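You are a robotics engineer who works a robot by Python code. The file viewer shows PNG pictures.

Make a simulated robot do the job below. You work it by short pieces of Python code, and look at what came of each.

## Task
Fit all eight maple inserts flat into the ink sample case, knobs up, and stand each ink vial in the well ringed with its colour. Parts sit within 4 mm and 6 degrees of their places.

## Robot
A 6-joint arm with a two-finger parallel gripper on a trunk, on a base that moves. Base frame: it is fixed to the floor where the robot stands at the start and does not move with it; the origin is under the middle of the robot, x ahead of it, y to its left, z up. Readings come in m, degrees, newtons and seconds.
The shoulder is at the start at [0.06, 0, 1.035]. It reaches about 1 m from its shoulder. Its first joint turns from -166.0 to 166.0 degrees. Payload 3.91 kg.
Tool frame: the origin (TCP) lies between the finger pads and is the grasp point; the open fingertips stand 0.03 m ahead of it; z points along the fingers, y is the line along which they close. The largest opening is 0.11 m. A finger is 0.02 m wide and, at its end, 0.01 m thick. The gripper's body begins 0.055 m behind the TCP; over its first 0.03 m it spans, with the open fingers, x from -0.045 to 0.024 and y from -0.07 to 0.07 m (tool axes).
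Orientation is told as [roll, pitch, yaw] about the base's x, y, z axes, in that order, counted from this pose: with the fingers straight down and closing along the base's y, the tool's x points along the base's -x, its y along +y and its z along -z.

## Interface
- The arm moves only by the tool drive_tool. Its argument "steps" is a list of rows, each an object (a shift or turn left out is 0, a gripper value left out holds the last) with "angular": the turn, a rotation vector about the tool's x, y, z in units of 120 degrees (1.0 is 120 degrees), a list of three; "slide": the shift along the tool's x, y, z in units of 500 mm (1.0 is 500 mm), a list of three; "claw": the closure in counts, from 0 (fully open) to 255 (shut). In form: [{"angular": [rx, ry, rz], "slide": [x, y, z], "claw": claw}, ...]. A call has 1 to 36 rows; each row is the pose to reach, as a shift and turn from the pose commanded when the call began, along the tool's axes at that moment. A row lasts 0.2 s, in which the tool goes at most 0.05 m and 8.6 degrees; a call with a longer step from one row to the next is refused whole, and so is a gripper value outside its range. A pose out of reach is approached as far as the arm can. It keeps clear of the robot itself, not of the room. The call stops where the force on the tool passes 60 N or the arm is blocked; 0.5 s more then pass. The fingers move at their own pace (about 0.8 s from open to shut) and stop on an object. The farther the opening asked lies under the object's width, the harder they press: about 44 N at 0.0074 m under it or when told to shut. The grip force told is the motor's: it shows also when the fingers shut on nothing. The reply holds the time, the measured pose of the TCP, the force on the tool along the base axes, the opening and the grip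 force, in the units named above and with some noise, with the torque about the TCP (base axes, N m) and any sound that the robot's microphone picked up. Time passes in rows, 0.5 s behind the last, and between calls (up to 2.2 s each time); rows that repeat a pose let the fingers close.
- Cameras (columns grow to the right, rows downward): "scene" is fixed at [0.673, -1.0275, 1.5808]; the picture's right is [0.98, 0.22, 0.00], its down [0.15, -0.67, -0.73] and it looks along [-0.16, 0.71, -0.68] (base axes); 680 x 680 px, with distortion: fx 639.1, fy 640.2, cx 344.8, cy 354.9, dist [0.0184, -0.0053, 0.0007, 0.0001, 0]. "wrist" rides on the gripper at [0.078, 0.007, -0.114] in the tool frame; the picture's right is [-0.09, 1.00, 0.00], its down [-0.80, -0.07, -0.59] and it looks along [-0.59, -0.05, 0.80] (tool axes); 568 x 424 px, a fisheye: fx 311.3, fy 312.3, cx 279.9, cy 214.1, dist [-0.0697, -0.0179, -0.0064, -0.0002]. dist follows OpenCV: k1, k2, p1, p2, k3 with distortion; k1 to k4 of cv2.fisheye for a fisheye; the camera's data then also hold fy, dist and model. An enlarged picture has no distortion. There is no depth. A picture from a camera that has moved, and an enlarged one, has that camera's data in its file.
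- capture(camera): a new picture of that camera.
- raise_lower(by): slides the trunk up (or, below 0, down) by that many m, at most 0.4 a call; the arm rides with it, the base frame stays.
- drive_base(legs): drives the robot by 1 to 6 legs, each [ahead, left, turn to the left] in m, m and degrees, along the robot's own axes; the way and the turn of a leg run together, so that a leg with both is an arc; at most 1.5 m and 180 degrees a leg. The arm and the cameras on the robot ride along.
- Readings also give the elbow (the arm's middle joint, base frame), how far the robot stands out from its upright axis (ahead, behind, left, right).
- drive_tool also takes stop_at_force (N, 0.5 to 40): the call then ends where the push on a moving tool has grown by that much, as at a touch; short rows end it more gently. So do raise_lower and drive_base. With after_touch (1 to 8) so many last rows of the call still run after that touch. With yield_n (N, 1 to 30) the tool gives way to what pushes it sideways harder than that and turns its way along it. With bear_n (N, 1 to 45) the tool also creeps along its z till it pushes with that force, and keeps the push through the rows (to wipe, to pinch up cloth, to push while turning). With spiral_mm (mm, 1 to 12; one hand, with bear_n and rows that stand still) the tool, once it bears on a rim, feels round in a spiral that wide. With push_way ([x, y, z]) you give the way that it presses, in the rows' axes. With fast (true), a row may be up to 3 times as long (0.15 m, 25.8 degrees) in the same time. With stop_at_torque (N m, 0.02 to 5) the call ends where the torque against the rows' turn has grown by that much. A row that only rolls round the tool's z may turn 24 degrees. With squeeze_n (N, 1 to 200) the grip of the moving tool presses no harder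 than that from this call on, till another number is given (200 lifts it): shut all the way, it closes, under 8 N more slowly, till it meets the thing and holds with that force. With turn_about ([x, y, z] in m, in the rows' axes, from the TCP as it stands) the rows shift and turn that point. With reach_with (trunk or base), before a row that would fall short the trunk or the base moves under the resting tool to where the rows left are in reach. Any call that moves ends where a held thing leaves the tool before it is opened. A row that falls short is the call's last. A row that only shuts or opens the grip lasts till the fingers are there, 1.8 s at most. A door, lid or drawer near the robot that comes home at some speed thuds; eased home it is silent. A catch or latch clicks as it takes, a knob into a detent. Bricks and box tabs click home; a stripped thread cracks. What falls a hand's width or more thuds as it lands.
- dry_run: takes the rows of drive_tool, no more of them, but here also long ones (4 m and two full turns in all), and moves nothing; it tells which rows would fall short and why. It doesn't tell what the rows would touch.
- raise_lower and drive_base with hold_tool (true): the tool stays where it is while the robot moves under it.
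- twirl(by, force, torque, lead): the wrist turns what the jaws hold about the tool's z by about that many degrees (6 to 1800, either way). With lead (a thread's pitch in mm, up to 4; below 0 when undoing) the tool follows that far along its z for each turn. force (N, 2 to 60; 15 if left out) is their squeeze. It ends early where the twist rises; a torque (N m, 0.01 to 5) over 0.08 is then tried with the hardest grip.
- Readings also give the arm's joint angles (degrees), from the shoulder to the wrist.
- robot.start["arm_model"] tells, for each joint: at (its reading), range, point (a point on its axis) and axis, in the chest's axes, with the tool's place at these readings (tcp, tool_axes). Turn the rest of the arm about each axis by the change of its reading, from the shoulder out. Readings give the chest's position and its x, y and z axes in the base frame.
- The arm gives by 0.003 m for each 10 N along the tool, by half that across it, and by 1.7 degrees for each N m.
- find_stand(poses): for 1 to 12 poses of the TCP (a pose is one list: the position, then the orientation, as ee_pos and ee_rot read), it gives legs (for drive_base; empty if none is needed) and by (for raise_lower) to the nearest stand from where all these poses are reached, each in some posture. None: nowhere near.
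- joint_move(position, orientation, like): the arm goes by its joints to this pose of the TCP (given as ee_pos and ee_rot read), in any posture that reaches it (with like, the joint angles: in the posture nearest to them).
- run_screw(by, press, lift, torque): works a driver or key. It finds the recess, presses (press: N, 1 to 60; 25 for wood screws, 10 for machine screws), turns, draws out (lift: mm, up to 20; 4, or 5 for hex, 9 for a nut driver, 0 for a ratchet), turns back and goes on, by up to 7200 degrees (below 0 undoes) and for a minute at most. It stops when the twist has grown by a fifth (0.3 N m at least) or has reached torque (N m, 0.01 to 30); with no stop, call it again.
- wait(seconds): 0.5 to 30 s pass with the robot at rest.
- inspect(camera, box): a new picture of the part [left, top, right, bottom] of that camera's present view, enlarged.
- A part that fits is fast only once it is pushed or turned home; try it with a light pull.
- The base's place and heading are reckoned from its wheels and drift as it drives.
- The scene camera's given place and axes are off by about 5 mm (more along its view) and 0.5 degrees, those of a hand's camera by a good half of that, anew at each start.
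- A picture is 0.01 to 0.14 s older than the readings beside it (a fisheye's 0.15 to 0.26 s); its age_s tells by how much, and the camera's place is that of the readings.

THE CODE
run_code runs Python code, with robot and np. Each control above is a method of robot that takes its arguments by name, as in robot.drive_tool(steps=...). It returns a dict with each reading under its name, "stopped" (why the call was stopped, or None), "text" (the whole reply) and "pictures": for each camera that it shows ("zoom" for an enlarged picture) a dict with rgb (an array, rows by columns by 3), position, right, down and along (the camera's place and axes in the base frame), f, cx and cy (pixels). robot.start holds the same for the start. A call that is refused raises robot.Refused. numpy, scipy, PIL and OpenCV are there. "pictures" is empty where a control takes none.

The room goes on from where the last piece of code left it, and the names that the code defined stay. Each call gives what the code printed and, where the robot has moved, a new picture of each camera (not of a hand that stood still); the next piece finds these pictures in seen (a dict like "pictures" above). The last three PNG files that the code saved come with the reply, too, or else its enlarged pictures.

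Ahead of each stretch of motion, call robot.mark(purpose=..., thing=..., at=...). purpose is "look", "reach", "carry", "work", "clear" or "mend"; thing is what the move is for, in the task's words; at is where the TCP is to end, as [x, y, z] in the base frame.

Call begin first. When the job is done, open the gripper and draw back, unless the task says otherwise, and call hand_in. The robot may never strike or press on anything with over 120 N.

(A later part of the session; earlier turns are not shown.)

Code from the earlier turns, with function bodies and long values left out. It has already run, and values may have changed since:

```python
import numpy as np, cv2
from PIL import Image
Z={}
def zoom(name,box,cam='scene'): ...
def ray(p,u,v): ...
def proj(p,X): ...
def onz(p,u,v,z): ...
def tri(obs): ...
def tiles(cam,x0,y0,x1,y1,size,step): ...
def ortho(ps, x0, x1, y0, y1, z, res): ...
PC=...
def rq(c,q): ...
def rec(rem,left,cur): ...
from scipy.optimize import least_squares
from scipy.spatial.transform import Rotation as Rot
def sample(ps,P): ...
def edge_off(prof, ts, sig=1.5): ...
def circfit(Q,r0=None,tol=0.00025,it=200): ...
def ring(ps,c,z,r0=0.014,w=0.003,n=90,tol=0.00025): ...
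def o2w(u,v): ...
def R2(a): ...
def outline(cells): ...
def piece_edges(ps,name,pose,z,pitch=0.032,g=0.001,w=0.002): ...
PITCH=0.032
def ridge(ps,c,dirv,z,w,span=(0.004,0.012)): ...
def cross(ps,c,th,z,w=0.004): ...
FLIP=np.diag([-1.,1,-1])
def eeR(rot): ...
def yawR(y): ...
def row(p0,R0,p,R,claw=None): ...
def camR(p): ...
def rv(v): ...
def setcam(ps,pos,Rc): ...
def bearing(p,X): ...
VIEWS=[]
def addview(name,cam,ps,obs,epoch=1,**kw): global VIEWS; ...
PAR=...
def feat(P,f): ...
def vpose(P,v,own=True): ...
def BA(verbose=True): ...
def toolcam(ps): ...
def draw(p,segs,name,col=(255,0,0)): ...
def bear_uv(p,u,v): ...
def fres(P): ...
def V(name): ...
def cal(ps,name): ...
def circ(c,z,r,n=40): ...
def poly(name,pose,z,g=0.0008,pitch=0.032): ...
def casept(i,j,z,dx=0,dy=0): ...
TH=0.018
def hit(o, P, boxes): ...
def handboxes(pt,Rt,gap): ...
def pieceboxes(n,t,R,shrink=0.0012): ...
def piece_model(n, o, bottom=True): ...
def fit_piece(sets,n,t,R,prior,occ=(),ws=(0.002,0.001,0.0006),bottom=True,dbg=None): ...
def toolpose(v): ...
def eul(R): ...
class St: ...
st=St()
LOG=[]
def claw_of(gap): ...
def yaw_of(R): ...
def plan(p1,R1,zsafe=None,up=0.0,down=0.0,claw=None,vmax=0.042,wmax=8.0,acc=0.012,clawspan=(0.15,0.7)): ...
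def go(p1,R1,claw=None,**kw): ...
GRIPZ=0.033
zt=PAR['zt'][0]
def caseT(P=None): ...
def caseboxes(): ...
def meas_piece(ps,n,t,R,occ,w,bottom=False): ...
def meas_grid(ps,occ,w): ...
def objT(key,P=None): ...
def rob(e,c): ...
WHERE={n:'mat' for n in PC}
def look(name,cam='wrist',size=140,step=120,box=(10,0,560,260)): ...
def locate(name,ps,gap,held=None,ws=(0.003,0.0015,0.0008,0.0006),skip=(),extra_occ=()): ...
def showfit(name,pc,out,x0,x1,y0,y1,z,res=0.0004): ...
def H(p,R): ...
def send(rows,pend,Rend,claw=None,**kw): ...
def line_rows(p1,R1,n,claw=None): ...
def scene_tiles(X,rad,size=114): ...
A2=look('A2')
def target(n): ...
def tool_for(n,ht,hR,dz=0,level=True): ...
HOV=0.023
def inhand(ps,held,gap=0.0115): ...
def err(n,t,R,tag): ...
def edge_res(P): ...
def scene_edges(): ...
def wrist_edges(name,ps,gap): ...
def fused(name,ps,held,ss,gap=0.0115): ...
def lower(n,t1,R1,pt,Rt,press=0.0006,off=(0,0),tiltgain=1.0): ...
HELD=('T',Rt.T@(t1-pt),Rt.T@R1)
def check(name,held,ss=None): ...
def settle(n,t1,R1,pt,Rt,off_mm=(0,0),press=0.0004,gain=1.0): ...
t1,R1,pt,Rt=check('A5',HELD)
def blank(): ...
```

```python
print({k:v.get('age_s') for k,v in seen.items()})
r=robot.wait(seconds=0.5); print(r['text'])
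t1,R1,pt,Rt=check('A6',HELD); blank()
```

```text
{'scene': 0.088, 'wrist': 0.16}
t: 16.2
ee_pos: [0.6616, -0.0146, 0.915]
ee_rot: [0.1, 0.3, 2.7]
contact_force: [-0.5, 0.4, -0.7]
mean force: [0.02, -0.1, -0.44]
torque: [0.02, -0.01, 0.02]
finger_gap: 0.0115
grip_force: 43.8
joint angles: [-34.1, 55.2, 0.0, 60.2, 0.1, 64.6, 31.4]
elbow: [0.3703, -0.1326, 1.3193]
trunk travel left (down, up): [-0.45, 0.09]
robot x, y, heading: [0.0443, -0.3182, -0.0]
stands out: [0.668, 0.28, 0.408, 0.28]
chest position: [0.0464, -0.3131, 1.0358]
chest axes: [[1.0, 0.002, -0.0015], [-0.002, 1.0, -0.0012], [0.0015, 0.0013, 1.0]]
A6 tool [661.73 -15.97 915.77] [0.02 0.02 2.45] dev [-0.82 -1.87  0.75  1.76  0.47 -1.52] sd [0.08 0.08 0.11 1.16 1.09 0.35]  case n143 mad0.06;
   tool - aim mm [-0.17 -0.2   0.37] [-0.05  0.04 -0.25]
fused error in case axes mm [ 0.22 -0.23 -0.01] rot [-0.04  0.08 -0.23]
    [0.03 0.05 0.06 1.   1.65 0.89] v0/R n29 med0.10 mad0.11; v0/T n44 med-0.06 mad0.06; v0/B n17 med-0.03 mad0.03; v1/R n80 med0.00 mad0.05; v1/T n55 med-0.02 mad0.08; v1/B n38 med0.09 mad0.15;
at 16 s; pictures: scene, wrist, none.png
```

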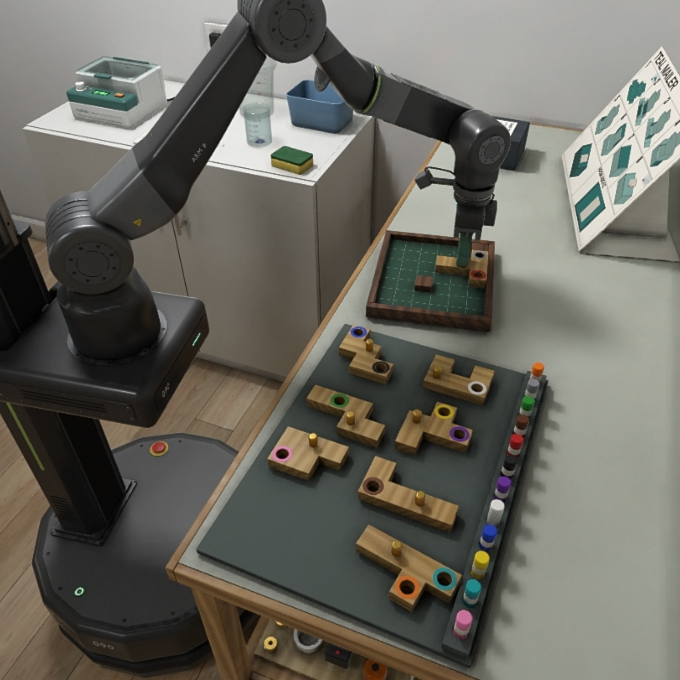

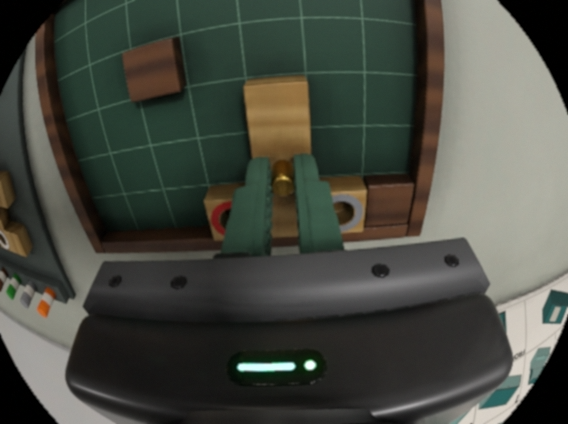

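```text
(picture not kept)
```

```python
CH=[]  # (cid, chain, ee_pos, ee_R, vision pose or None)
for nm,i in (('A1',0),('A3',2),('A4',3),('A6',4)):
    CH.append([V(nm)['chain'][0],V(nm)['chain'][1],np.array(LOG[i][2]),eeR(LOG[i][3]),nm if nm in('A1','A6') else None])
VIEWS[:]=[v for v in VIEWS if v['name'] not in('A3','A4','A5')]
for k in('A3','A4','A5'): PAR.pop(('v',k),None)
def fitchain(verbose=False):
    D=[c for c in CH if c[0]==st.cid]
    C0=H(D[-1][2],D[-1][3])@np.linalg.inv(D[-1][1])
    def mk(x): return H(C0[:3,3]+x[:3],rv(x[3:])@C0[:3,:3])
    def f(x):
        o=[]
        for _,ch,p,R,nm in D:
            C=mk(x)@ch
            if nm: p,R=toolpose(V(nm))
            o+=[(p-C[:3,3])/(0.0006 if nm else 0.0012),Rot.from_matrix(R@C[:3,:3].T).as_rotvec()/np.radians(0.25)]
        return np.concatenate(o)
    s=least_squares(f,np.zeros(6),x_scale=0.001)
    if verbose:
        for _,ch,p,R,nm in D:
            C=mk(s.x)@ch; print((C[:3,3]*1e3).round(1),eul(C[:3,:3]@FLIP).round(2),'read',((p-C[:3,3])*1e3).round(1),eul(R@C[:3,:3].T).round(2),*(['vis',((toolpose(V(nm))[0]-C[:3,3])*1e3).round(2),eul(toolpose(V(nm))[1]@C[:3,:3].T).round(2)] if nm else []))
    C=mk(s.x)@st.chain
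    return C[:3,3],C[:3,:3]
_send2=send
def send(rows,pend,Rend,claw=None,**kw):
    r=_send2(rows,pend,Rend,claw,**kw)
    CH.append([st.cid,st.chain.copy(),np.array(r['ee_pos']),eeR(r['ee_rot']),None]); return r
st.p,st.R=fitchain(True)
def release(thing,gap=0.028,up=0.028):
    p1=st.p+[0,0,up]; c=claw_of(gap)
    robot.mark(purpose='clear',thing=thing,at=list(map(float,p1)))
    rows=[row(st.p,st.R,st.p,st.R,c)]+line_rows(p1,st.R,3,c)
    return send(rows,p1,st.R,c)
PAR[('in','T')]=np.r_[t1[:2],np.radians(eul(R1)[2])]; WHERE['T']='in'
r=release('maple insert T')
```

```text
[ 478.4 -620.6  939.1] [ 0.25 -0.02 80.12] read [-0.1  1.3  0. ] [0.11 0.14 0.08] vis [ 0.36  1.18 -0.26] [ 0.17  0.07 -0.16]
[660.1 -16.  938.2] [-0.13  0.    2.67] read [-0.2  0.8 -0.3] [-0.27 -0.02 -0.07]
[662.2 -15.4 916. ] [0.21 0.06 2.84] read [-0.1 -0.4 -0.5] [-0.11  0.13  0.36]
[662.  -14.7 915.3] [0.21 0.06 2.59] read [-0.4  0.1 -0.3] [-0.12  0.23  0.11] vis [-0.27 -1.26  0.46] [-0.18 -0.05 -0.14]
t 17.6 pos [0.6605, -0.0137, 0.9435] aim [ 0.662  -0.0147  0.9433] rot [0.1, 0.3, 2.7] F [0.7, 0.4, 0.0] T [0.02, 0.01, 0.01] gap 0.0281 grip 0.1 ["joints allow a turn about the tool's z of: [140.0, -200.0]"]
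at 18 s; pictures: scene, wrist
```

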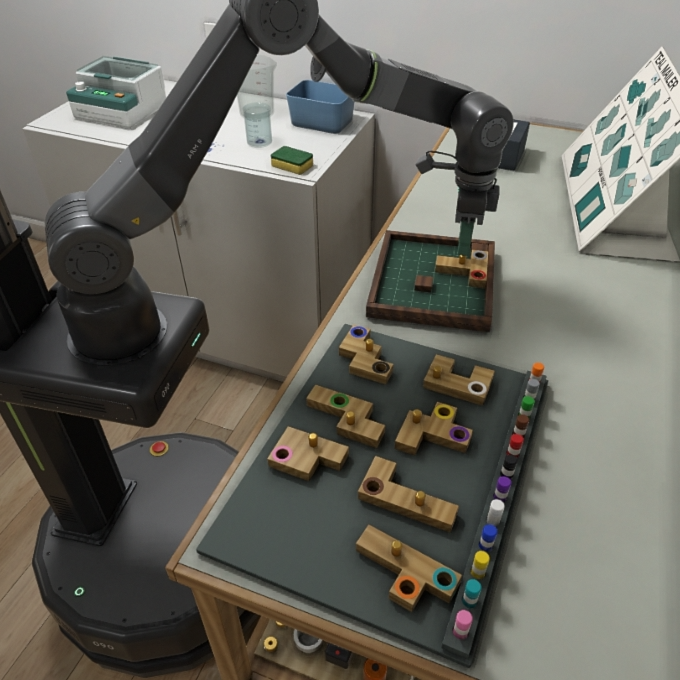

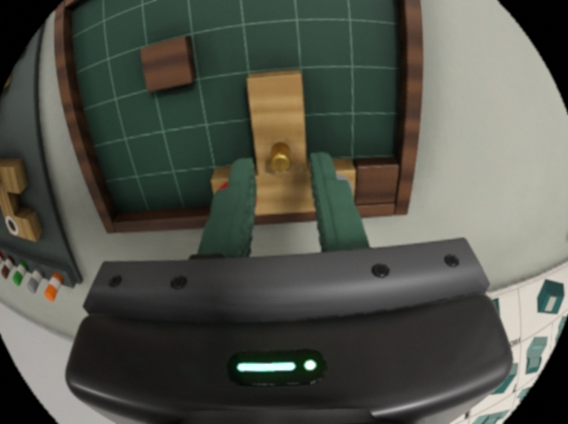

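```python
def rest(n):
    k=('in',n); t,R=objT(k)
    ss=scene_tiles(t+R@np.r_[np.mean(PC[n]['cells'],0)*PITCH,0],0.055)
    occ=handboxes(st.p,st.R,st.last['finger_gap'])+caseboxes()+[b for m in PC if WHERE[m]=='in' and m!=n for b in pieceboxes(m,*objT(('in',m)))]
    t1,R1,sd,info=fit_piece([ss],n,t,R,np.r_[.003,.003,.00005,.0005,.0005,.05],occ,ws=(0.0012,0.0008,0.0006),bottom=False)
    err(n,t1,R1,'rest'); print('   ',(sd*1e3).round(2),info)
    PAR[k]=np.r_[t1[:2],np.radians(eul(R1)[2])]
    return ss
def cmd_of(c):
    Cn=H(st.p,st.R)@np.linalg.inv(st.chain); return Cn@c[1]
ERRS=[]  # (view name, cid, chain)
def emodel(p,yaw):
    D=[(cmd_of(c),toolpose(V(c[4]))) for c in CH if c[4] and c[0]==st.cid]
    if not D: return np.zeros(3)
    X=np.array([np.r_[C[:2,3],np.cos(np.radians(yaw_of(C[:3,:3]))),np.sin(np.radians(yaw_of(C[:3,:3])))] for C,_ in D]); Y=np.array([v[0]-C[:3,3] for C,v in D])
    x=np.r_[p[:2],np.cos(np.radians(yaw)),np.sin(np.radians(yaw))][None]
    def K(A,B):
        d=((A[:,None,:2]-B[None,:,:2])**2).sum(2); return 1.5**2*np.exp(-d/2/0.5**2)+0.3**2*np.exp(-d/2/0.1**2)+0.5**2*(A[:,2:]@B[:,2:].T)
    return (K(x,X)@np.linalg.solve(K(X,X)+0.3**2*np.eye(len(X)),Y))[0]
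def pick(n,yaw,thing):
    k=PAR[('mat',n)]; pa=np.r_[k[:2],PAR['zt'][0]+GRIPZ]; R1=yawR(yaw); p1=pa-emodel(pa,yaw)
    robot.mark(purpose='reach',thing=thing,at=list(map(float,pa)))
    rows=plan(p1,R1,zsafe=0.975,up=0.0,down=0.028,claw=claw_of(0.030)); rows+=[dict(rows[-1]),dict(rows[-1],claw=255)]
    assert len(rows)<=36,len(rows)
    d=robot.dry_run(steps=rows)['text']; assert d.startswith('every row'),d
    r=send(rows,p1,R1,255); WHERE[n]='hand'
    t0,R0p=objT(('mat',n)); held=(n,R1.T@(t0-pa),R1.T@R0p)
    ps=look('P'+n); held=inhand(ps,held)
    return held,ps
ss=rest('T')
HELD,ps=pick('L',80,'maple insert L (brown well), by its knob')
pc,pt,Rt=locate('PL',ps,0.0115,HELD); print((pt-st.p)*1e3); blank()
```

```text
rest error in case axes mm [ 0.31 -0.39 -0.  ] rot [-0.  -0.  -0.2]
    [0.03 0.1  0.05 0.46 0.48 1.12] v0/R n80 med0.00 mad0.07; v0/T n58 med-0.01 mad0.07;
t 23.3 pos [0.6571, -0.5528, 0.912] aim [ 0.6594 -0.5534  0.9118] rot [0.1, -0.1, 79.9] F [0.2, 0.1, -0.1] T [0.0, 0.02, -0.03] gap 0.0111 grip 43.8 ['mean force: [0.01, 0.0, -0.08]', "joints allow a turn about the tool's z of: [270.0, -70.0]"]
inhand [-0.34 -0.21 34.88] [-0.26 -0.09  0.04] [0.12 0.09 0.17 3.5  3.61 2.15] v0/R n40 med0.02 mad0.03; v0/T n45 med-0.05 mad0.05; v0/B n42 med-0.13 mad0.13;
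PL tool [ 657.85 -552.89  913.47] [ 0.1  -0.39 79.72] dev [-0.08 -2.2   0.97  1.82  0.5  -1.11] sd [0.15 0.12 0.26 2.62 1.97 0.53]  P n78 mad0.09; Y n167 mad0.11;
[-1.5669712   0.50404567  1.68780562]
at 23 s; pictures: scene, wrist, none.png
```

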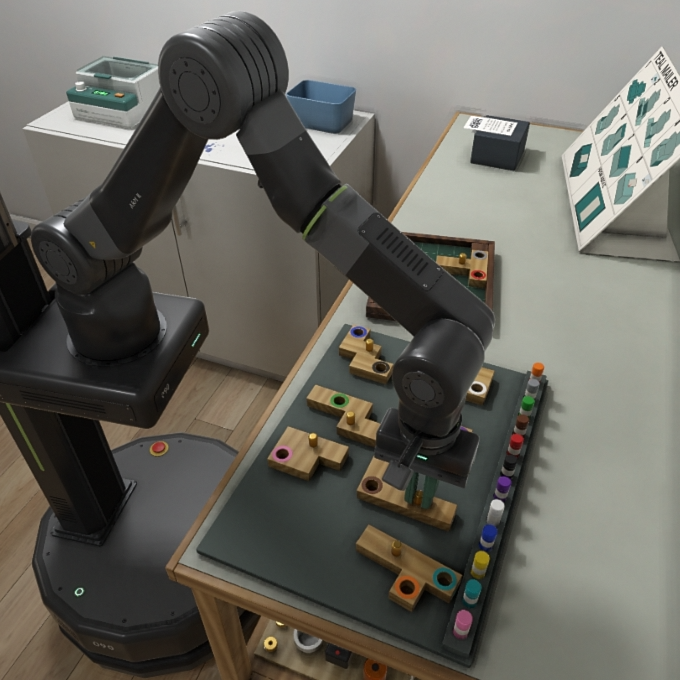

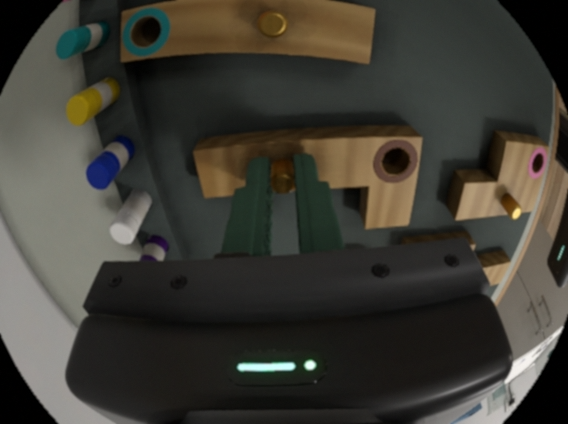

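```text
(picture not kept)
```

```python
CH[-1][4]='PL'
def check(name,held,wait=True):
    if wait: robot.wait(seconds=0.5)
    ps=look(name); held=inhand(ps,held)
    pc,pt,Rt=locate(name,ps,0.0115,held,ws=(0.004,0.002,0.001,0.0006),skip=[n for n in PC if WHERE[n]=='mat']); CH[-1][4]=name
    print('   tool - cmd mm',((pt-st.p)*1e3).round(2),eul(Rt@st.R.T).round(2))
    err(held[0],pt+Rt@held[1],Rt@held[2],'wrist')
    ss=scene_tiles(pt+Rt@held[1]+Rt@held[2]@np.r_[np.mean(PC[held[0]]['cells'],0)*PITCH,0],0.055)
    st.ps,st.ss=ps,ss
    return fused(name,ps,held,ss)
def carry(held,thing,off_mm=(0,0)):
    n=held[0]; pa,R1=tool_for(n,held[1],held[2],HOV); pa=pa+caseT()[1]@np.r_[off_mm,0]*1e-3; p1=pa-emodel(pa,yaw_of(R1))
    robot.mark(purpose='carry',thing=thing,at=list(map(float,pa-[0,0,HOV])))
    return go(p1,R1,zsafe=0.988,up=0.035,down=0.02)
r=carry(HELD,'maple insert L into the ink sample case')
t1,R1,pt,Rt=check('HL',HELD); blank()
```

```text
STOPPED stopped in row 10: the held thing left the tool; the commanded pose is now the measured one
t 25.6 pos [0.6452, -0.408, 0.9892] aim [ 0.6452 -0.408   0.9892] rot [-0.1, 0.0, 43.0] F [-0.6, 0.4, -0.3] T [0.01, -0.01, -0.03] gap 0.0 grip 32.1 ["joints allow a turn about the tool's z of: [210.0, -120.0]", 'stopped in row 10: the held thing left the tool; the commanded pose is now the measured one']
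inhand [ 0.09  0.38 35.4 ] [ 0.21 -0.2   0.92] [0.42 0.33 0.63 9.23 7.44 5.76] v0/R n3 med-0.05 mad0.05; v0/T n11 med-0.07 mad0.11; v0/B n10 med-0.03 mad0.16;
Traceback (most recent call last):
  File "code29", line 17, in <module>
    t1,R1,pt,Rt=check('HL',HELD); blank()
                ~~~~~^^^^^^^^^^^
  File "code29", line 6, in check
    pc,pt,Rt=locate(name,ps,0.0115,held,ws=(0.004,0.002,0.001,0.0006),skip=[n for n in PC if WHERE[n]=='mat']); CH[-1][4]=name
             ~~~~~~^^^^^^^^^^^^^^^^^^^^^^^^^^^^^^^^^^^^^^^^^^^^^^^^^^^^^^^^^^^^^^^^^^^^^^^^^^^^^^^^^^^^^^^^^^^
  File "code17", line 75, in locate
    X=np.concatenate([objT(k)[0]+g['L']@objT(k)[1].T for k,g in G]); M=np.concatenate([g['M'] for k,g in G]); S=np.concatenate([g['S'] for k,g in G])
ValueError: need at least one array to concatenate
at 26 s; pictures: scene, wrist, 200_zoom.png, 201_zoom.png, 202_zoom.png
```

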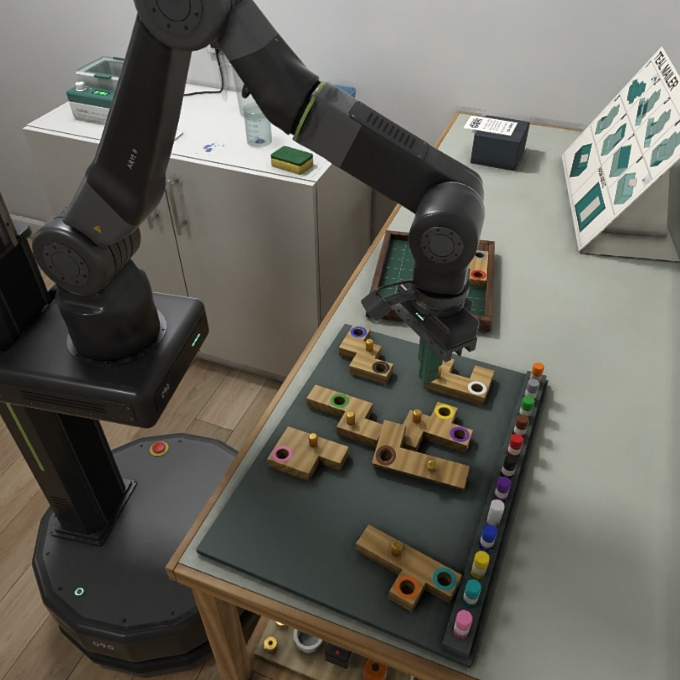

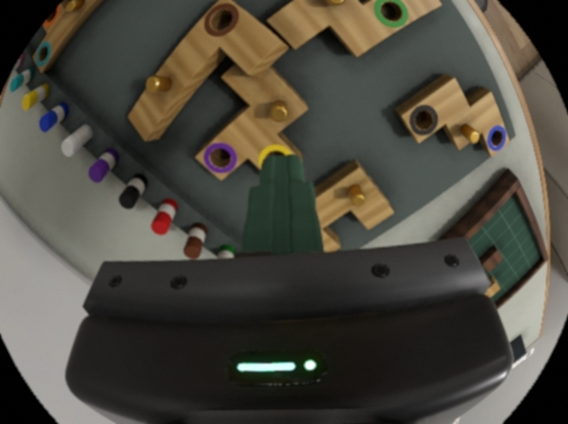

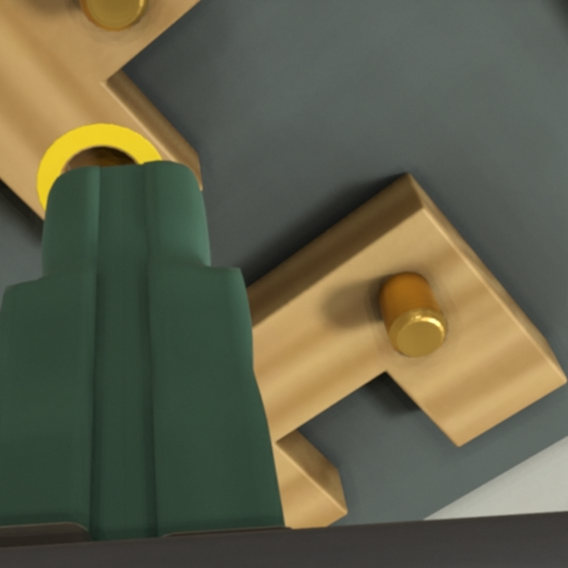

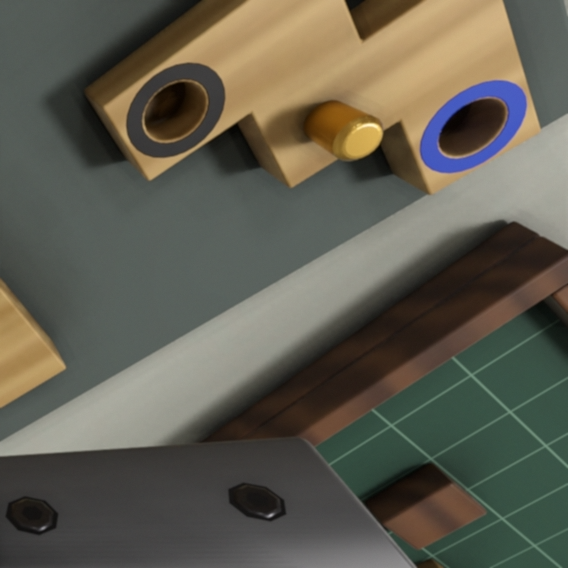

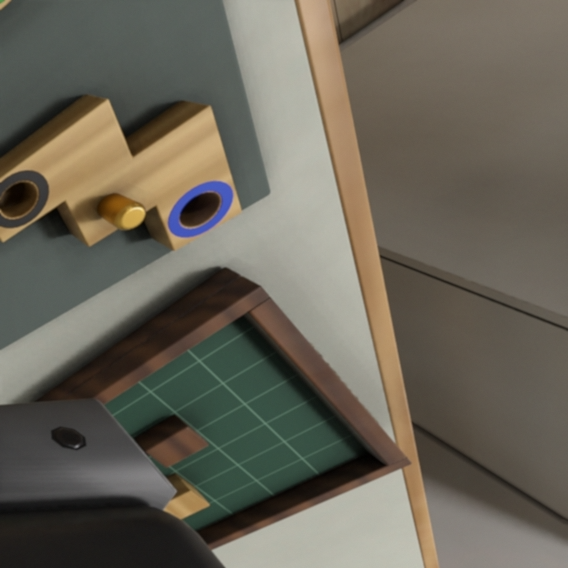

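```python
VIEWS[:]=[v for v in VIEWS if v['name']!='HL']; PAR.pop(('v','HL'),None)
print(st.last['text'])
zoom('a',[360,385,480,505]);
zoom('b',[115,0,325,190],'wrist');
S1=tiles('scene',300,350,540,520,114,90)
Image.fromarray(ortho(cal(S1,'S0'),0.46,0.82,-0.60,-0.26,0.8786,0.0004)).save('c.png')
```

```text
t: 25.6
ee_pos: [0.6452, -0.408, 0.9892]
ee_rot: [-0.1, 0.0, 43.0]
contact_force: [-0.6, 0.4, -0.3]
torque: [0.01, -0.01, -0.03]
finger_gap: 0.0
grip_force: 32.1
joint angles: [3.0, 40.1, 0.0, 75.6, -0.1, 64.2, -45.9]
elbow: [0.3438, -0.3262, 1.3956]
joints allow a turn about the tool's z of: [210.0, -120.0]
trunk travel left (down, up): [-0.45, 0.09]
robot x, y, heading: [0.0443, -0.3182, -0.0]
stands out: [0.655, 0.28, 0.28, 0.28]
chest position: [0.0461, -0.3148, 1.0356]
chest axes: [[1.0, 0.0021, -0.0015], [-0.0021, 1.0, 0.0003], [0.0015, -0.0003, 1.0]]
stopped in row 10: the held thing left the tool; the commanded pose is now the measured one
a (680, 680, 3) {'position': array([ 0.673 , -1.0275,  1.5808]), 'right': array([0.9764, 0.2162, 0.    ]), 'down': array([ 0.1479, -0.668 , -0.7294]), 'along': array([-0.1577,  0.7121, -0.6841]), 'f': 3626.1, 'cx': -86.4, 'cy': -169.6, 'age_s': 0.089}
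b (568, 568, 3) {'position': array([ 0.5817, -0.4549,  1.1022]), 'right': array([-0.6159,  0.7878, -0.0021]), 'down': array([0.6332, 0.4966, 0.5937]), 'along': array([ 0.4687,  0.3644, -0.8047]), 'f': 552.6, 'cx': 464.9, 'cy': 606.2, 'age_s': 0.162}
at 26 s; pictures: a.png, b.png, c.png
```

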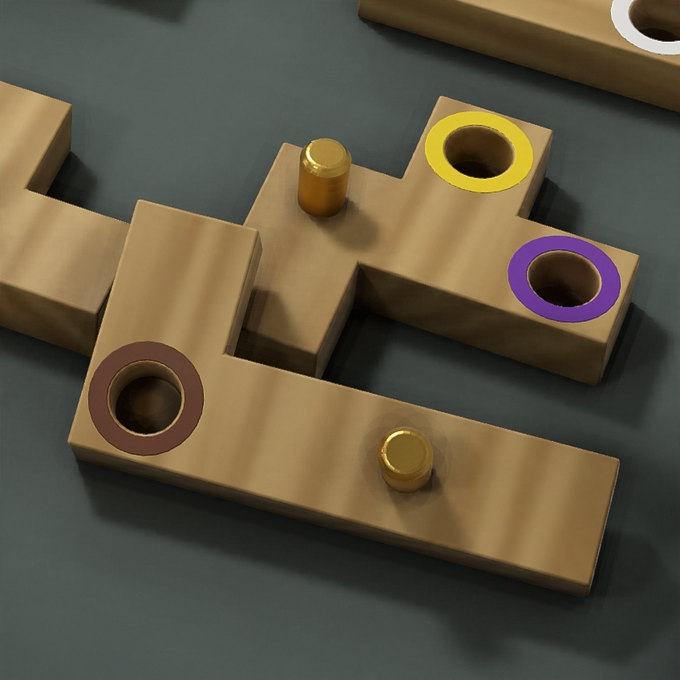

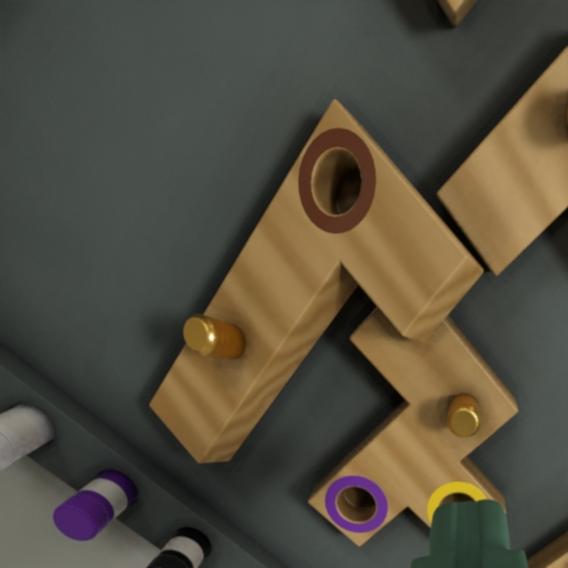

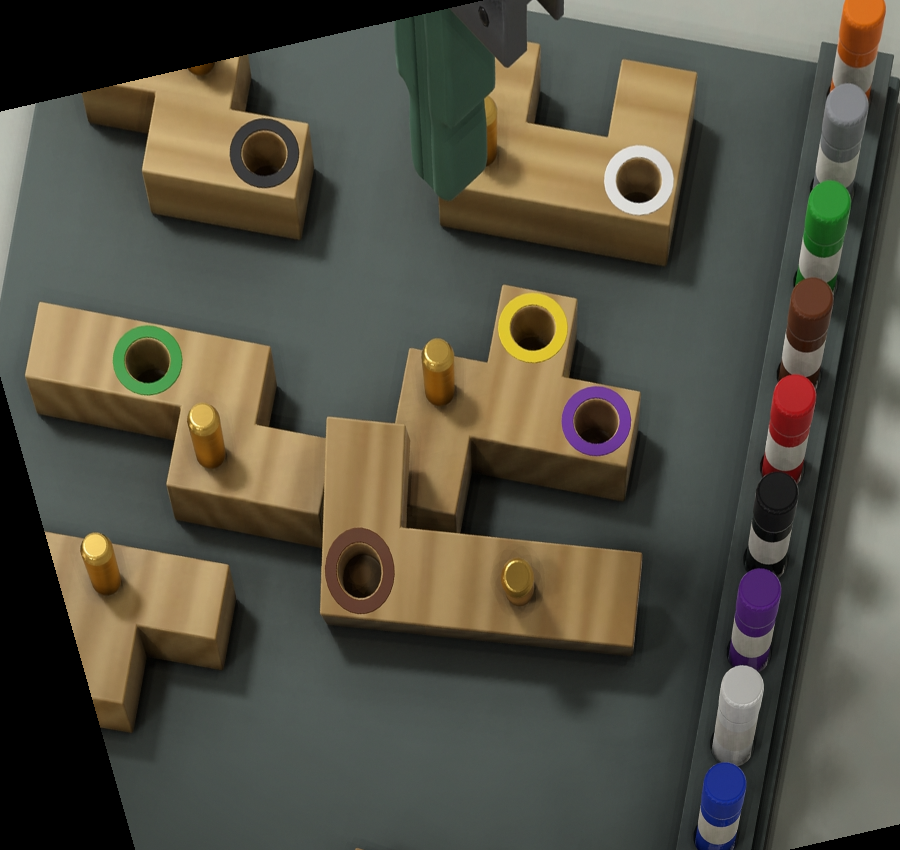

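```python
M1=look('M1'); S1c=cal(S1,'S0')
Lbox=[(np.array([0.645,-0.497,0.88]),np.eye(3),[0.075,0.022,0.025]),(np.array([0.605,-0.465,0.89]),np.eye(3),[0.022,0.022,0.02])]
pc,pt,Rt=locate('M1',M1,0.0,extra_occ=Lbox); CH[-1][4]='M1'; print(pt-st.p)
pa=cal([Z['a']],'S0')[0]; pb=cal([Z['b']],'M1')[0]
Xs=[tri([(pa,*u),(pb,*v)]) for u,v in [((146,398),(337,181)),((68,441),(336,99)),((589,587),(150,405)),((619,459),(198,463)),((138,200),(483,271)),((260,230),(406,339))]]
print(Xs)
h=0.0152; Lc=np.array([[-0.064,0,0],[-0.064-h,-h,0],[0.032+h,-h,0],[0.032+h,h,0],[-0.064-h,0.032+h,0],[-0.064+h,0.032+h,0]]); X=np.array([x[0] for x in Xs])
Rk=Rot.align_vectors(X-X.mean(0),Lc-Lc.mean(0))[0].as_matrix(); tk=X.mean(0)-Rk@Lc.mean(0); print(tk,eul(Rk))
occ=handboxes(pt,Rt,0)
tL,RL,sd,info=fit_piece([pc,S1c],'L',tk,Rk,np.r_[.003,.003,.003,.05,.05,.05],occ,ws=(0.0015,0.001,0.0006),bottom=False)
print(tL,eul(RL),sd*1e3,info)
for n in 'FN':
    t0,R0p=objT(('mat',n))
    t1,R1,sd,info=fit_piece([pc,S1c],n,t0,R0p,np.r_[.003,.003,.0002,.001,.001,.05],occ+pieceboxes('L',tL,RL,-0.001),ws=(0.003,0.0015,0.0008),bottom=False)
    print(n,(t1-t0)*1e3,eul(R1@R0p.T),info)
pts=np.array([tL+RL@p for s in poly('L',np.zeros(3),-TH) for p in s]); print(pts.min(0),pts.max(0))
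# how the L sat in the hand before the slip
im=ortho(toolcam(ps) if False else setcam(ps,[0,0,0],np.diag([1.,-1,-1])),-0.25,0.25,-0.15,0.35,-1,0.0007)
Image.fromarray(im).save('a.png')
im=ortho(setcam(A2,[0,0,0],np.diag([1.,-1,-1])),-0.25,0.25,-0.15,0.35,-1,0.0007)
Image.fromarray(im).save('b.png')
```

```text
M1 tool [ 643.39 -407.75  988.91] [ 0.02  0.01 42.87] dev [-0.52 -0.73  0.58  1.08  3.18 -0.85] sd [0.18 0.11 0.1  0.62 1.33 0.28]  W n128 mad0.13; U n24 mad0.07; N n104 mad0.10; F n91 mad0.14; P n10 mad0.16; Y n129 mad0.09;
[-0.00181429  0.00025414 -0.00029078]
[(array([ 0.60402923, -0.49154159,  0.88264195]), [np.float64(0.0002594402654310789), np.float64(0.00025944026543095846)]), (array([ 0.58754687, -0.50289918,  0.87555983]), [np.float64(0.0001612666455270443), np.float64(0.00016126664552693217)]), (array([ 0.71321455, -0.51625885,  0.87483795]), [np.float64(2.1965344657931878e-05), np.float64(2.196534465790419e-05)]), (array([ 0.71585852, -0.48933203,  0.88926575]), [np.float64(3.179666987687797e-06), np.float64(3.179666987489835e-06)]), (array([ 0.59319866, -0.4411163 ,  0.89527605]), [np.float64(0.0006459690689941048), np.float64(0.0006459690689940583)]), (array([ 0.62410459, -0.44951939,  0.90165003]), [np.float64(0.00014036228350441552), np.float64(0.00014036228350440183)])]
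[ 0.6675515  -0.49740049  0.88201615] [21.54449597 -0.63120511 -6.66871938]
[ 0.66777877 -0.49826757  0.88308209] [26.23568802 -0.05734894 -5.88091979] [0.03504805 0.0574176  0.08492143 4.35200543 1.69358201 0.89853938] v0/R n40 med0.06 mad0.06; v0/T n49 med-0.05 mad0.07; v1/R n40 med0.04 mad0.04; v1/T n54 med-0.06 mad0.06;
F [ 0.33372359  0.57582329 -0.13743018] [-0.00549572  0.03149894 -0.55108413] v0/R n51 med0.04 mad0.07; v0/T n38 med-0.06 mad0.10; v1/R n80 med0.05 mad0.06; v1/T n40 med0.01 mad0.06;
N [-0.12088013 -0.00551908 -0.11592514] [-0.01913943 -0.02915709 -0.05406948] v0/R n40 med0.02 mad0.04; v0/T n73 med-0.12 mad0.14; v1/R n40 med-0.04 mad0.05; v1/T n53 med-0.00 mad0.03;
[ 0.58843673 -0.50875319  0.86013775] [ 0.71695199 -0.44012209  0.887753  ]
at 26 s; pictures: a.png, b.png
```

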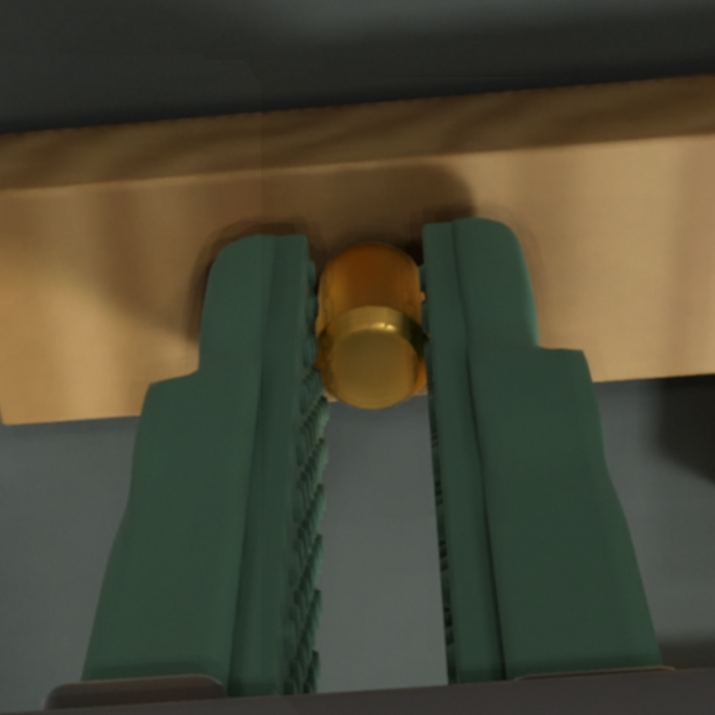

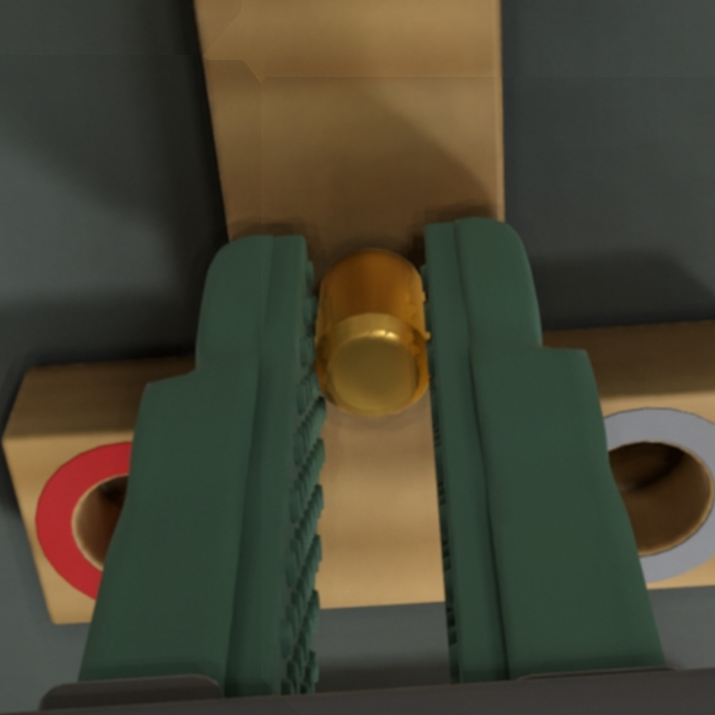

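```python
PAR[('mat','F')]+=np.r_[0.00033,0.00058,np.radians(-0.55)]
SAMP=[]  # (cid, commanded pose, view name)
# rebuild samples of the first chain
cid,ch=st.cid,st.chain.copy(); last0=[c for c in CH if c[0]==0][-1]
i0=[i for i,c in enumerate(CH) if c[0]==0][-1]
C_last=H(LOG[-2][0],LOG[-2][1]); Cn0=C_last@np.linalg.inv(last0[1])
for c in CH:
    if c[0]==0 and c[4]: SAMP.append((0,Cn0@c[1],c[4]))
SAMP.append((st.cid,H(st.p,st.R),'M1'))
VP={}
def vis(nm):
    if nm not in VP: VP[nm]=toolpose(V(nm))
    return VP[nm]
def emodel(p,yaw):
    X=np.array([np.r_[C[:2,3],np.cos(np.radians(yaw_of(C[:3,:3]))),np.sin(np.radians(yaw_of(C[:3,:3]))),c] for c,C,_ in SAMP]); Y=np.array([vis(nm)[0]-C[:3,3] for c,C,nm in SAMP])
    x=np.r_[p[:2],np.cos(np.radians(yaw)),np.sin(np.radians(yaw)),st.cid][None]
    def K(A,B):
        d=((A[:,None,:2]-B[None,:,:2])**2).sum(2); return 1.5**2*np.exp(-d/2/0.5**2)+0.3**2*np.exp(-d/2/0.1**2)+0.5**2*(A[:,2:4]@B[:,2:4].T)+1.0*(A[:,None,4]==B[None,:,4])
    return (K(x,X)@np.linalg.solve(K(X,X)+0.3**2*np.eye(len(X)),Y))[0]
for c,C,nm in SAMP: print(nm,(C[:3,3]*1e3).round(1),((vis(nm)[0]-C[:3,3])*1e3).round(2),eul(vis(nm)[1]@C[:3,:3].T).round(2))
GRIPZ=0.0312
Rg=RL@yawR(-14); ax=RL[:,2]; pg=tL+ax*GRIPZ; pre=pg+ax*0.026
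p1=pre-emodel(pre,-20); print(pre,p1,eul(Rg@FLIP))
n=11; rows=[]; d=Rot.from_matrix(Rg@st.R.T).as_rotvec(); c1=st.p+[0.005,-0.05,0.0]; c2=p1+ax*0.04
for k in range(1,n+1):
    u=k/n; u=0.5*u+0.5*u*u*(3-2*u); p=(1-u)**3*st.p+3*u*(1-u)**2*c1+3*u*u*(1-u)*c2+u**3*p1
    rows.append(row(st.p,st.R,p,rv(d*u)@st.R,claw_of(0.030)))
print(np.degrees(np.linalg.norm(d)),robot.dry_run(steps=rows)['text'])
robot.mark(purpose='mend',thing='maple insert L that slipped: grip its knob again',at=list(map(float,pg)))
r=send(rows,p1,Rg,claw_of(0.030))
robot.wait(seconds=0.5)
M2=look('M2')
def seepiece(ps,n,t,R,gap):
    ht,hR,sd,info=fit_piece([toolcam(ps)],n,t,R,np.r_[.003,.003,.003,.01,.01,.02],handboxes(np.zeros(3),np.eye(3),gap),ws=(0.003,0.0015,0.0008,0.0006),bottom=True)
    print('in tool frame',(ht*1e3).round(2),eul(R.T@hR).round(2),(sd*1e3).round(2),info); return ht,hR
ht,hR=seepiece(M2,'L',Rg.T@(tL-pre),Rg.T@RL,0.03); blank()
```

```text
A1 [ 478.4 -620.6  939.1] [ 0.36  1.18 -0.26] [ 0.17  0.07 -0.16]
A6 [662.  -14.7 915.3] [-0.27 -1.26  0.46] [-0.18 -0.05 -0.14]
PL [ 659.4 -553.4  911.8] [-1.57  0.5   1.69] [ 0.4   0.03 -0.28]
M1 [ 645.2 -408.   989.2] [-1.81  0.25 -0.29] [ 0.08  0.09 -0.13]
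[ 0.66513684 -0.52341533  0.93438951] [ 0.66698156 -0.52374201  0.93441162] [ 25.56950999   6.08327813 -18.48593938]
67.64022257539888 every row is in reach
t 28.8 pos [0.6648, -0.5258, 0.9327] aim [ 0.667  -0.5237  0.9344] rot [25.6, 5.9, -18.7] F [0.5, 0.8, 0.1] T [0.01, 0.01, -0.01] gap 0.03 grip 0.1 ["joints allow a turn about the tool's z of: [180.0, -160.0]"]
in tool frame [-0.56  2.21 56.54] [0.76 0.29 0.08] [0.06 0.07 0.2  6.7  3.12 1.04] v0/R n40 med0.06 mad0.06; v0/T n77 med-0.07 mad0.08; v0/B n17 med-0.20 mad0.20;
at 29 s; pictures: scene, wrist, none.png
```

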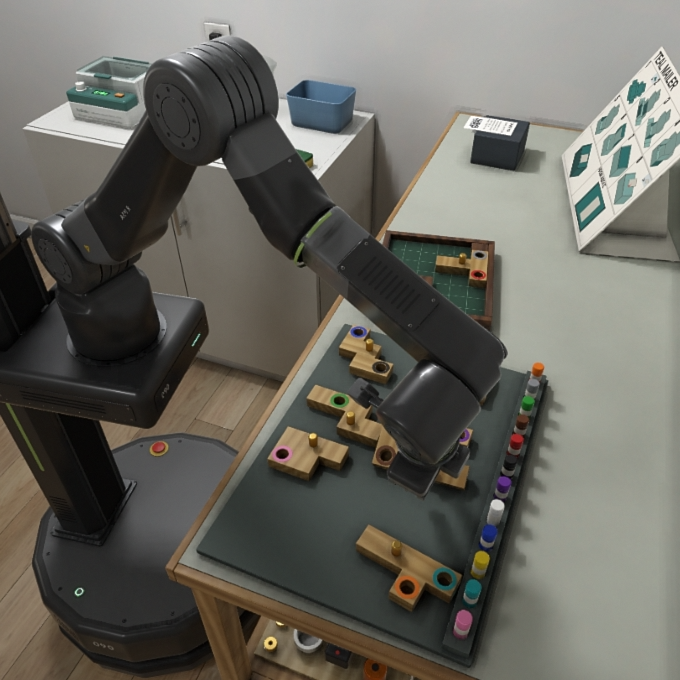

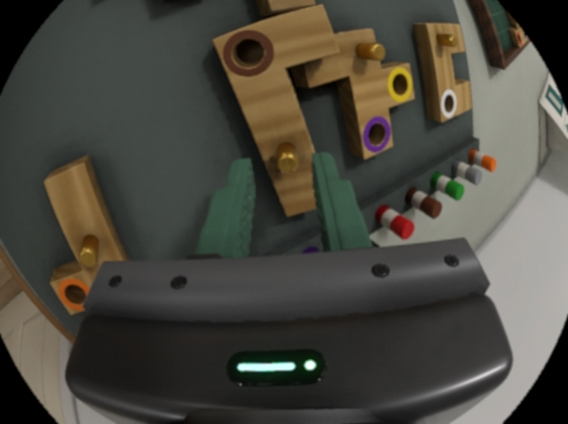

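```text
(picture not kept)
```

```python
p1=st.p+st.R@(ht-[-0.0002,-0.0001,0.0309]); R1=st.R.copy()
rows=[]
for f,g in ((0.2,0.7),(0.6,1),(0.9,1),(1,1),(1,1)):
    d=ht-[-0.0002,-0.0001,0.0309]; rows.append(row(st.p,st.R,st.p+st.R@(d*[g,g,f]),R1))
rows.append(dict(rows[-1],claw=255))
r=send(rows,p1,R1,255)
M3=look('M3'); HELD=inhand(M3,('L',np.array([0,0,0.031]),hR)); print(eul(FLIP@HELD[2])); blank()
```

```text
t 31.0 pos [0.6654, -0.5123, 0.91] aim [ 0.6693 -0.5106  0.9124] rot [25.7, 6.3, -18.6] F [-0.3, 0.1, 0.0] T [0.01, -0.03, 0.02] gap 0.0113 grip 43.9 ['mean force: [0.09, -0.1, 0.08]', "joints allow a turn about the tool's z of: [180.0, -160.0]"]
inhand [-0.62 -0.28 30.64] [-0.06  0.21  0.66] [0.05 0.1  0.23 6.61 3.69 1.45] v0/R n40 med0.03 mad0.06; v0/T n60 med-0.09 mad0.10; v0/B n13 med-0.03 mad0.03;
[ 0.70572592  0.48399029 14.74173529]
at 31 s; pictures: scene, wrist, none.png
```

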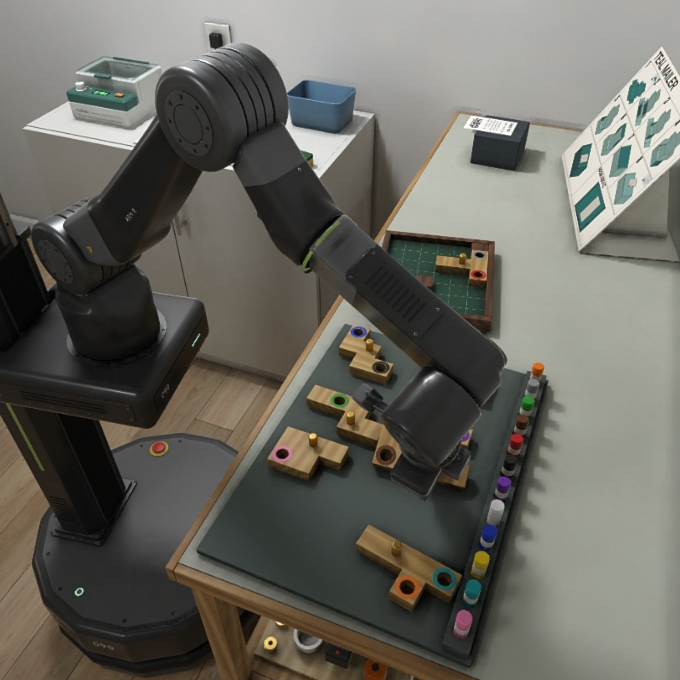

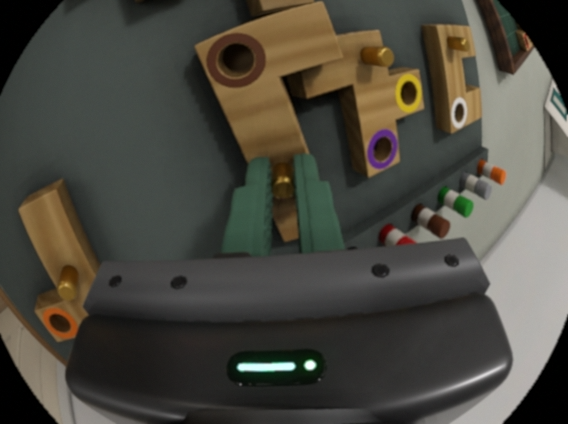

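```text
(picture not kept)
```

```python
ht,hR=HELD[1],HELD[2]
Rl=yawR(-20.3); tend=np.array([0.665,-0.535,zt+0.007])
pa0=tL-st.R@ht; e0=pa0-st.p; print(e0)
d=Rot.from_matrix(Rl@st.R.T).as_rotvec(); rows=[]
grid=np.array([[c[0]*PITCH+a,c[1]*PITCH+b,-TH] for c in PC['L']['cells'] for a in np.linspace(-.0152,.0152,7) for b in np.linspace(-.0152,.0152,7)])
for fy,fr,dz in ((0.02,0,0.003),(0.2,0.05,0.006),(0.45,0.22,0.007),(0.68,0.46,0.006),(0.86,0.7,0.005),(0.97,0.9,0.003),(1,1,0)):
    t=tL+(tend-tL)*[fy,fy,fr]+[0,0,dz]; R=rv(d*fr)@st.R; P=t+grid@(R@hR).T; cl=[]
    for n in 'FN':
        t0,R0p=objT(('mat',n)); q=(P-t0)@R0p; m=np.zeros(len(q),bool)
        for c in PC[n]['cells']: m|=(abs(q[:,:2]-np.array(c)*PITCH)<0.018).all(1)
        cl.append(round(q[m,2].min()*1e3,1) if m.any() else None)
    print(round((P[:,2].min()-zt+TH)*1e3,1),cl)
    p=t-R@ht-e0; rows.append(row(st.p,st.R,p,R))
print(robot.dry_run(steps=rows)['text'])
robot.mark(purpose='mend',thing='maple insert L: lift it off the F and level it',at=list(map(float,p)))
r=send(rows,p,Rl)
r=robot.wait(seconds=1.0); print(r['finger_gap'],r['mean force'])
M4=look('M4'); HELD=inhand(M4,HELD); print(eul(FLIP@HELD[2])); blank()
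```

```text
[-0.00339767 -0.00066585 -0.00161917]
2.6 [np.float64(3.6), np.float64(6.0)]
5.8 [np.float64(10.4), np.float64(10.5)]
7.7 [np.float64(12.4), None]
8.2 [None, None]
8.9 [None, None]
8.5 [None, None]
6.4 [None, None]
every row is in reach
t 32.9 pos [0.6661, -0.5344, 0.9164] aim [ 0.6679 -0.5339  0.9178] rot [0.0, -0.2, -20.2] F [0.1, -1.1, 0.1] T [0.03, 0.02, 0.02] gap 0.0113 grip 43.7 ["joints allow a turn about the tool's z of: [160.0, -170.0]"]
0.0113 [0.13, -0.03, -0.4]
inhand [-0.61 -0.28 30.68] [ 0.03  0.04 -0.07] [0.05 0.09 0.22 6.49 3.44 1.38] v0/R n40 med0.04 mad0.06; v0/T n60 med-0.09 mad0.09; v0/B n13 med-0.06 mad0.06;
[ 0.7361794   0.52699445 14.67716642]
at 34 s; pictures: scene, wrist, none.png
```

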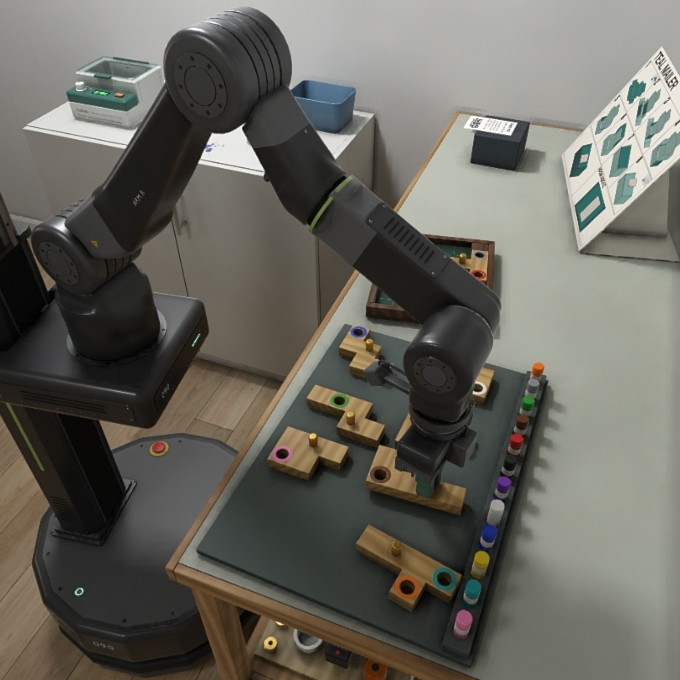

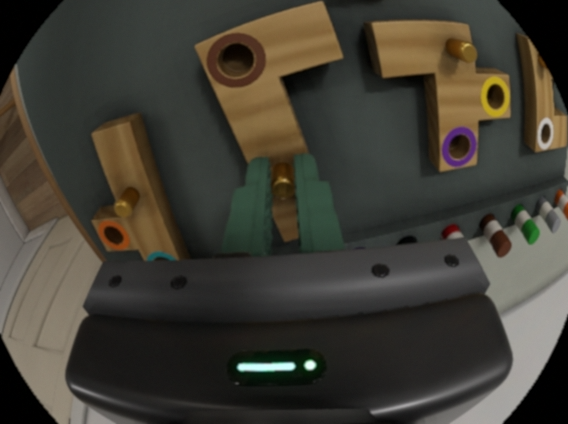

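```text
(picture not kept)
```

```python
pc,pt,Rt=locate('M4',M4,0.0115,HELD); SAMP.append((st.cid,H(st.p,st.R),'M4')); print((pt-st.p)*1e3,eul(Rt@st.R.T))
_plan=plan
def plan(*a,**k):
    rows=_plan(*a,**k); prev=np.zeros(3)
    for rw in rows:
        v=np.array(rw['angular']); n=np.linalg.norm(v)
        if n>1 and np.linalg.norm(v-prev)>1: v=v*(1-3/n); rw['angular']=list(map(float,v))
        prev=v
    return rows
def check(name,held,wait=True):
    if wait: robot.wait(seconds=0.5)
    ps=look(name); held=inhand(ps,held)
    pc,pt,Rt=locate(name,ps,0.0115,held,ws=(0.004,0.002,0.001,0.0006),skip=[n for n in PC if WHERE[n]=='mat'])
    if name[0]=='H': SAMP.append((st.cid,H(st.p,st.R),name))
    print('   tool - cmd mm',((pt-st.p)*1e3).round(2),eul(Rt@st.R.T).round(2))
    err(held[0],pt+Rt@held[1],Rt@held[2],'wrist')
    ss=scene_tiles(pt+Rt@held[1]+Rt@held[2]@np.r_[np.mean(PC[held[0]]['cells'],0)*PITCH,0],0.055)
    st.ps,st.ss=ps,ss
    return fused(name,ps,held,ss)
def carry(held,thing,off_mm=(0,0),up=0.035):
    n=held[0]; pa,R1=tool_for(n,held[1],held[2],HOV); pa=pa+caseT()[1]@np.r_[off_mm,0]*1e-3; p1=pa-emodel(pa,yaw_of(R1))
    robot.mark(purpose='carry',thing=thing,at=list(map(float,pa-[0,0,HOV])))
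    r=go(p1,R1,zsafe=0.982,up=up,down=0.02,vmax=0.038,acc=0.011)
    assert not r['stopped']
    return r
r=carry(HELD,'maple insert L into the ink sample case',up=0.03)
t1,R1,pt,Rt=check('HL',HELD); blank()
```

```text
M4 tool [ 666.1  -533.36  917.8 ] [  0.15  -0.48 -20.45] dev [-1.05  0.81  1.82 -0.72 -4.68 -1.53] sd [0.11 0.09 0.07 0.66 1.76 0.44]  U n84 mad0.07; N n13 mad0.13; F n129 mad0.08; P n16 mad0.12; Y n62 mad0.06;
[-1.8160432   0.4986616   0.01400072] [-0.02456265 -0.49797444 -0.1508729 ]
t 41.0 pos [0.597, 0.0457, 0.9343] aim [0.5968 0.0461 0.937 ] rot [-0.1, -0.1, 167.3] F [-0.2, 0.5, 0.0] T [0.03, 0.03, 0.0] gap 0.0113 grip 44.0 ["joints allow a turn about the tool's z of: [290.0, -40.0]"]
inhand [-0.58 -0.14 30.77] [0.06 0.13 0.07] [0.06 0.11 0.26 6.6  4.05 1.63] v0/R n40 med0.06 mad0.06; v0/T n59 med-0.15 mad0.15; v0/B n13 med0.01 mad0.01;
HL tool [597.15  44.4  935.96] [ -0.06  -0.19 167.05] dev [ 0.58 -2.83  1.05 -0.99 -0.23 -1.06] sd [0.13 0.08 0.18 1.04 1.08 0.49]  T n58 mad0.13; case n125 mad0.06;
   tool - cmd mm [ 0.38 -1.72 -1.09] [ 0.1   0.17 -0.46]
wrist error in case axes mm [ 1.04 -1.08 22.43] rot [-0.69 -0.5  -0.38]
fused error in case axes mm [ 1.02 -1.21 22.43] rot [ 0.04 -0.23 -0.28]
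    [0.03 0.09 0.09 3.12 1.48 1.45] v0/R n40 med0.05 mad0.05; v0/T n60 med-0.18 mad0.18; v0/B n13 med-0.09 mad0.09; v1/R n40 med-0.03 mad0.05; v1/T n54 med-0.03 mad0.06; v1/B n40 med-0.04 mad0.04;
at 42 s; pictures: scene, wrist, none.png
```

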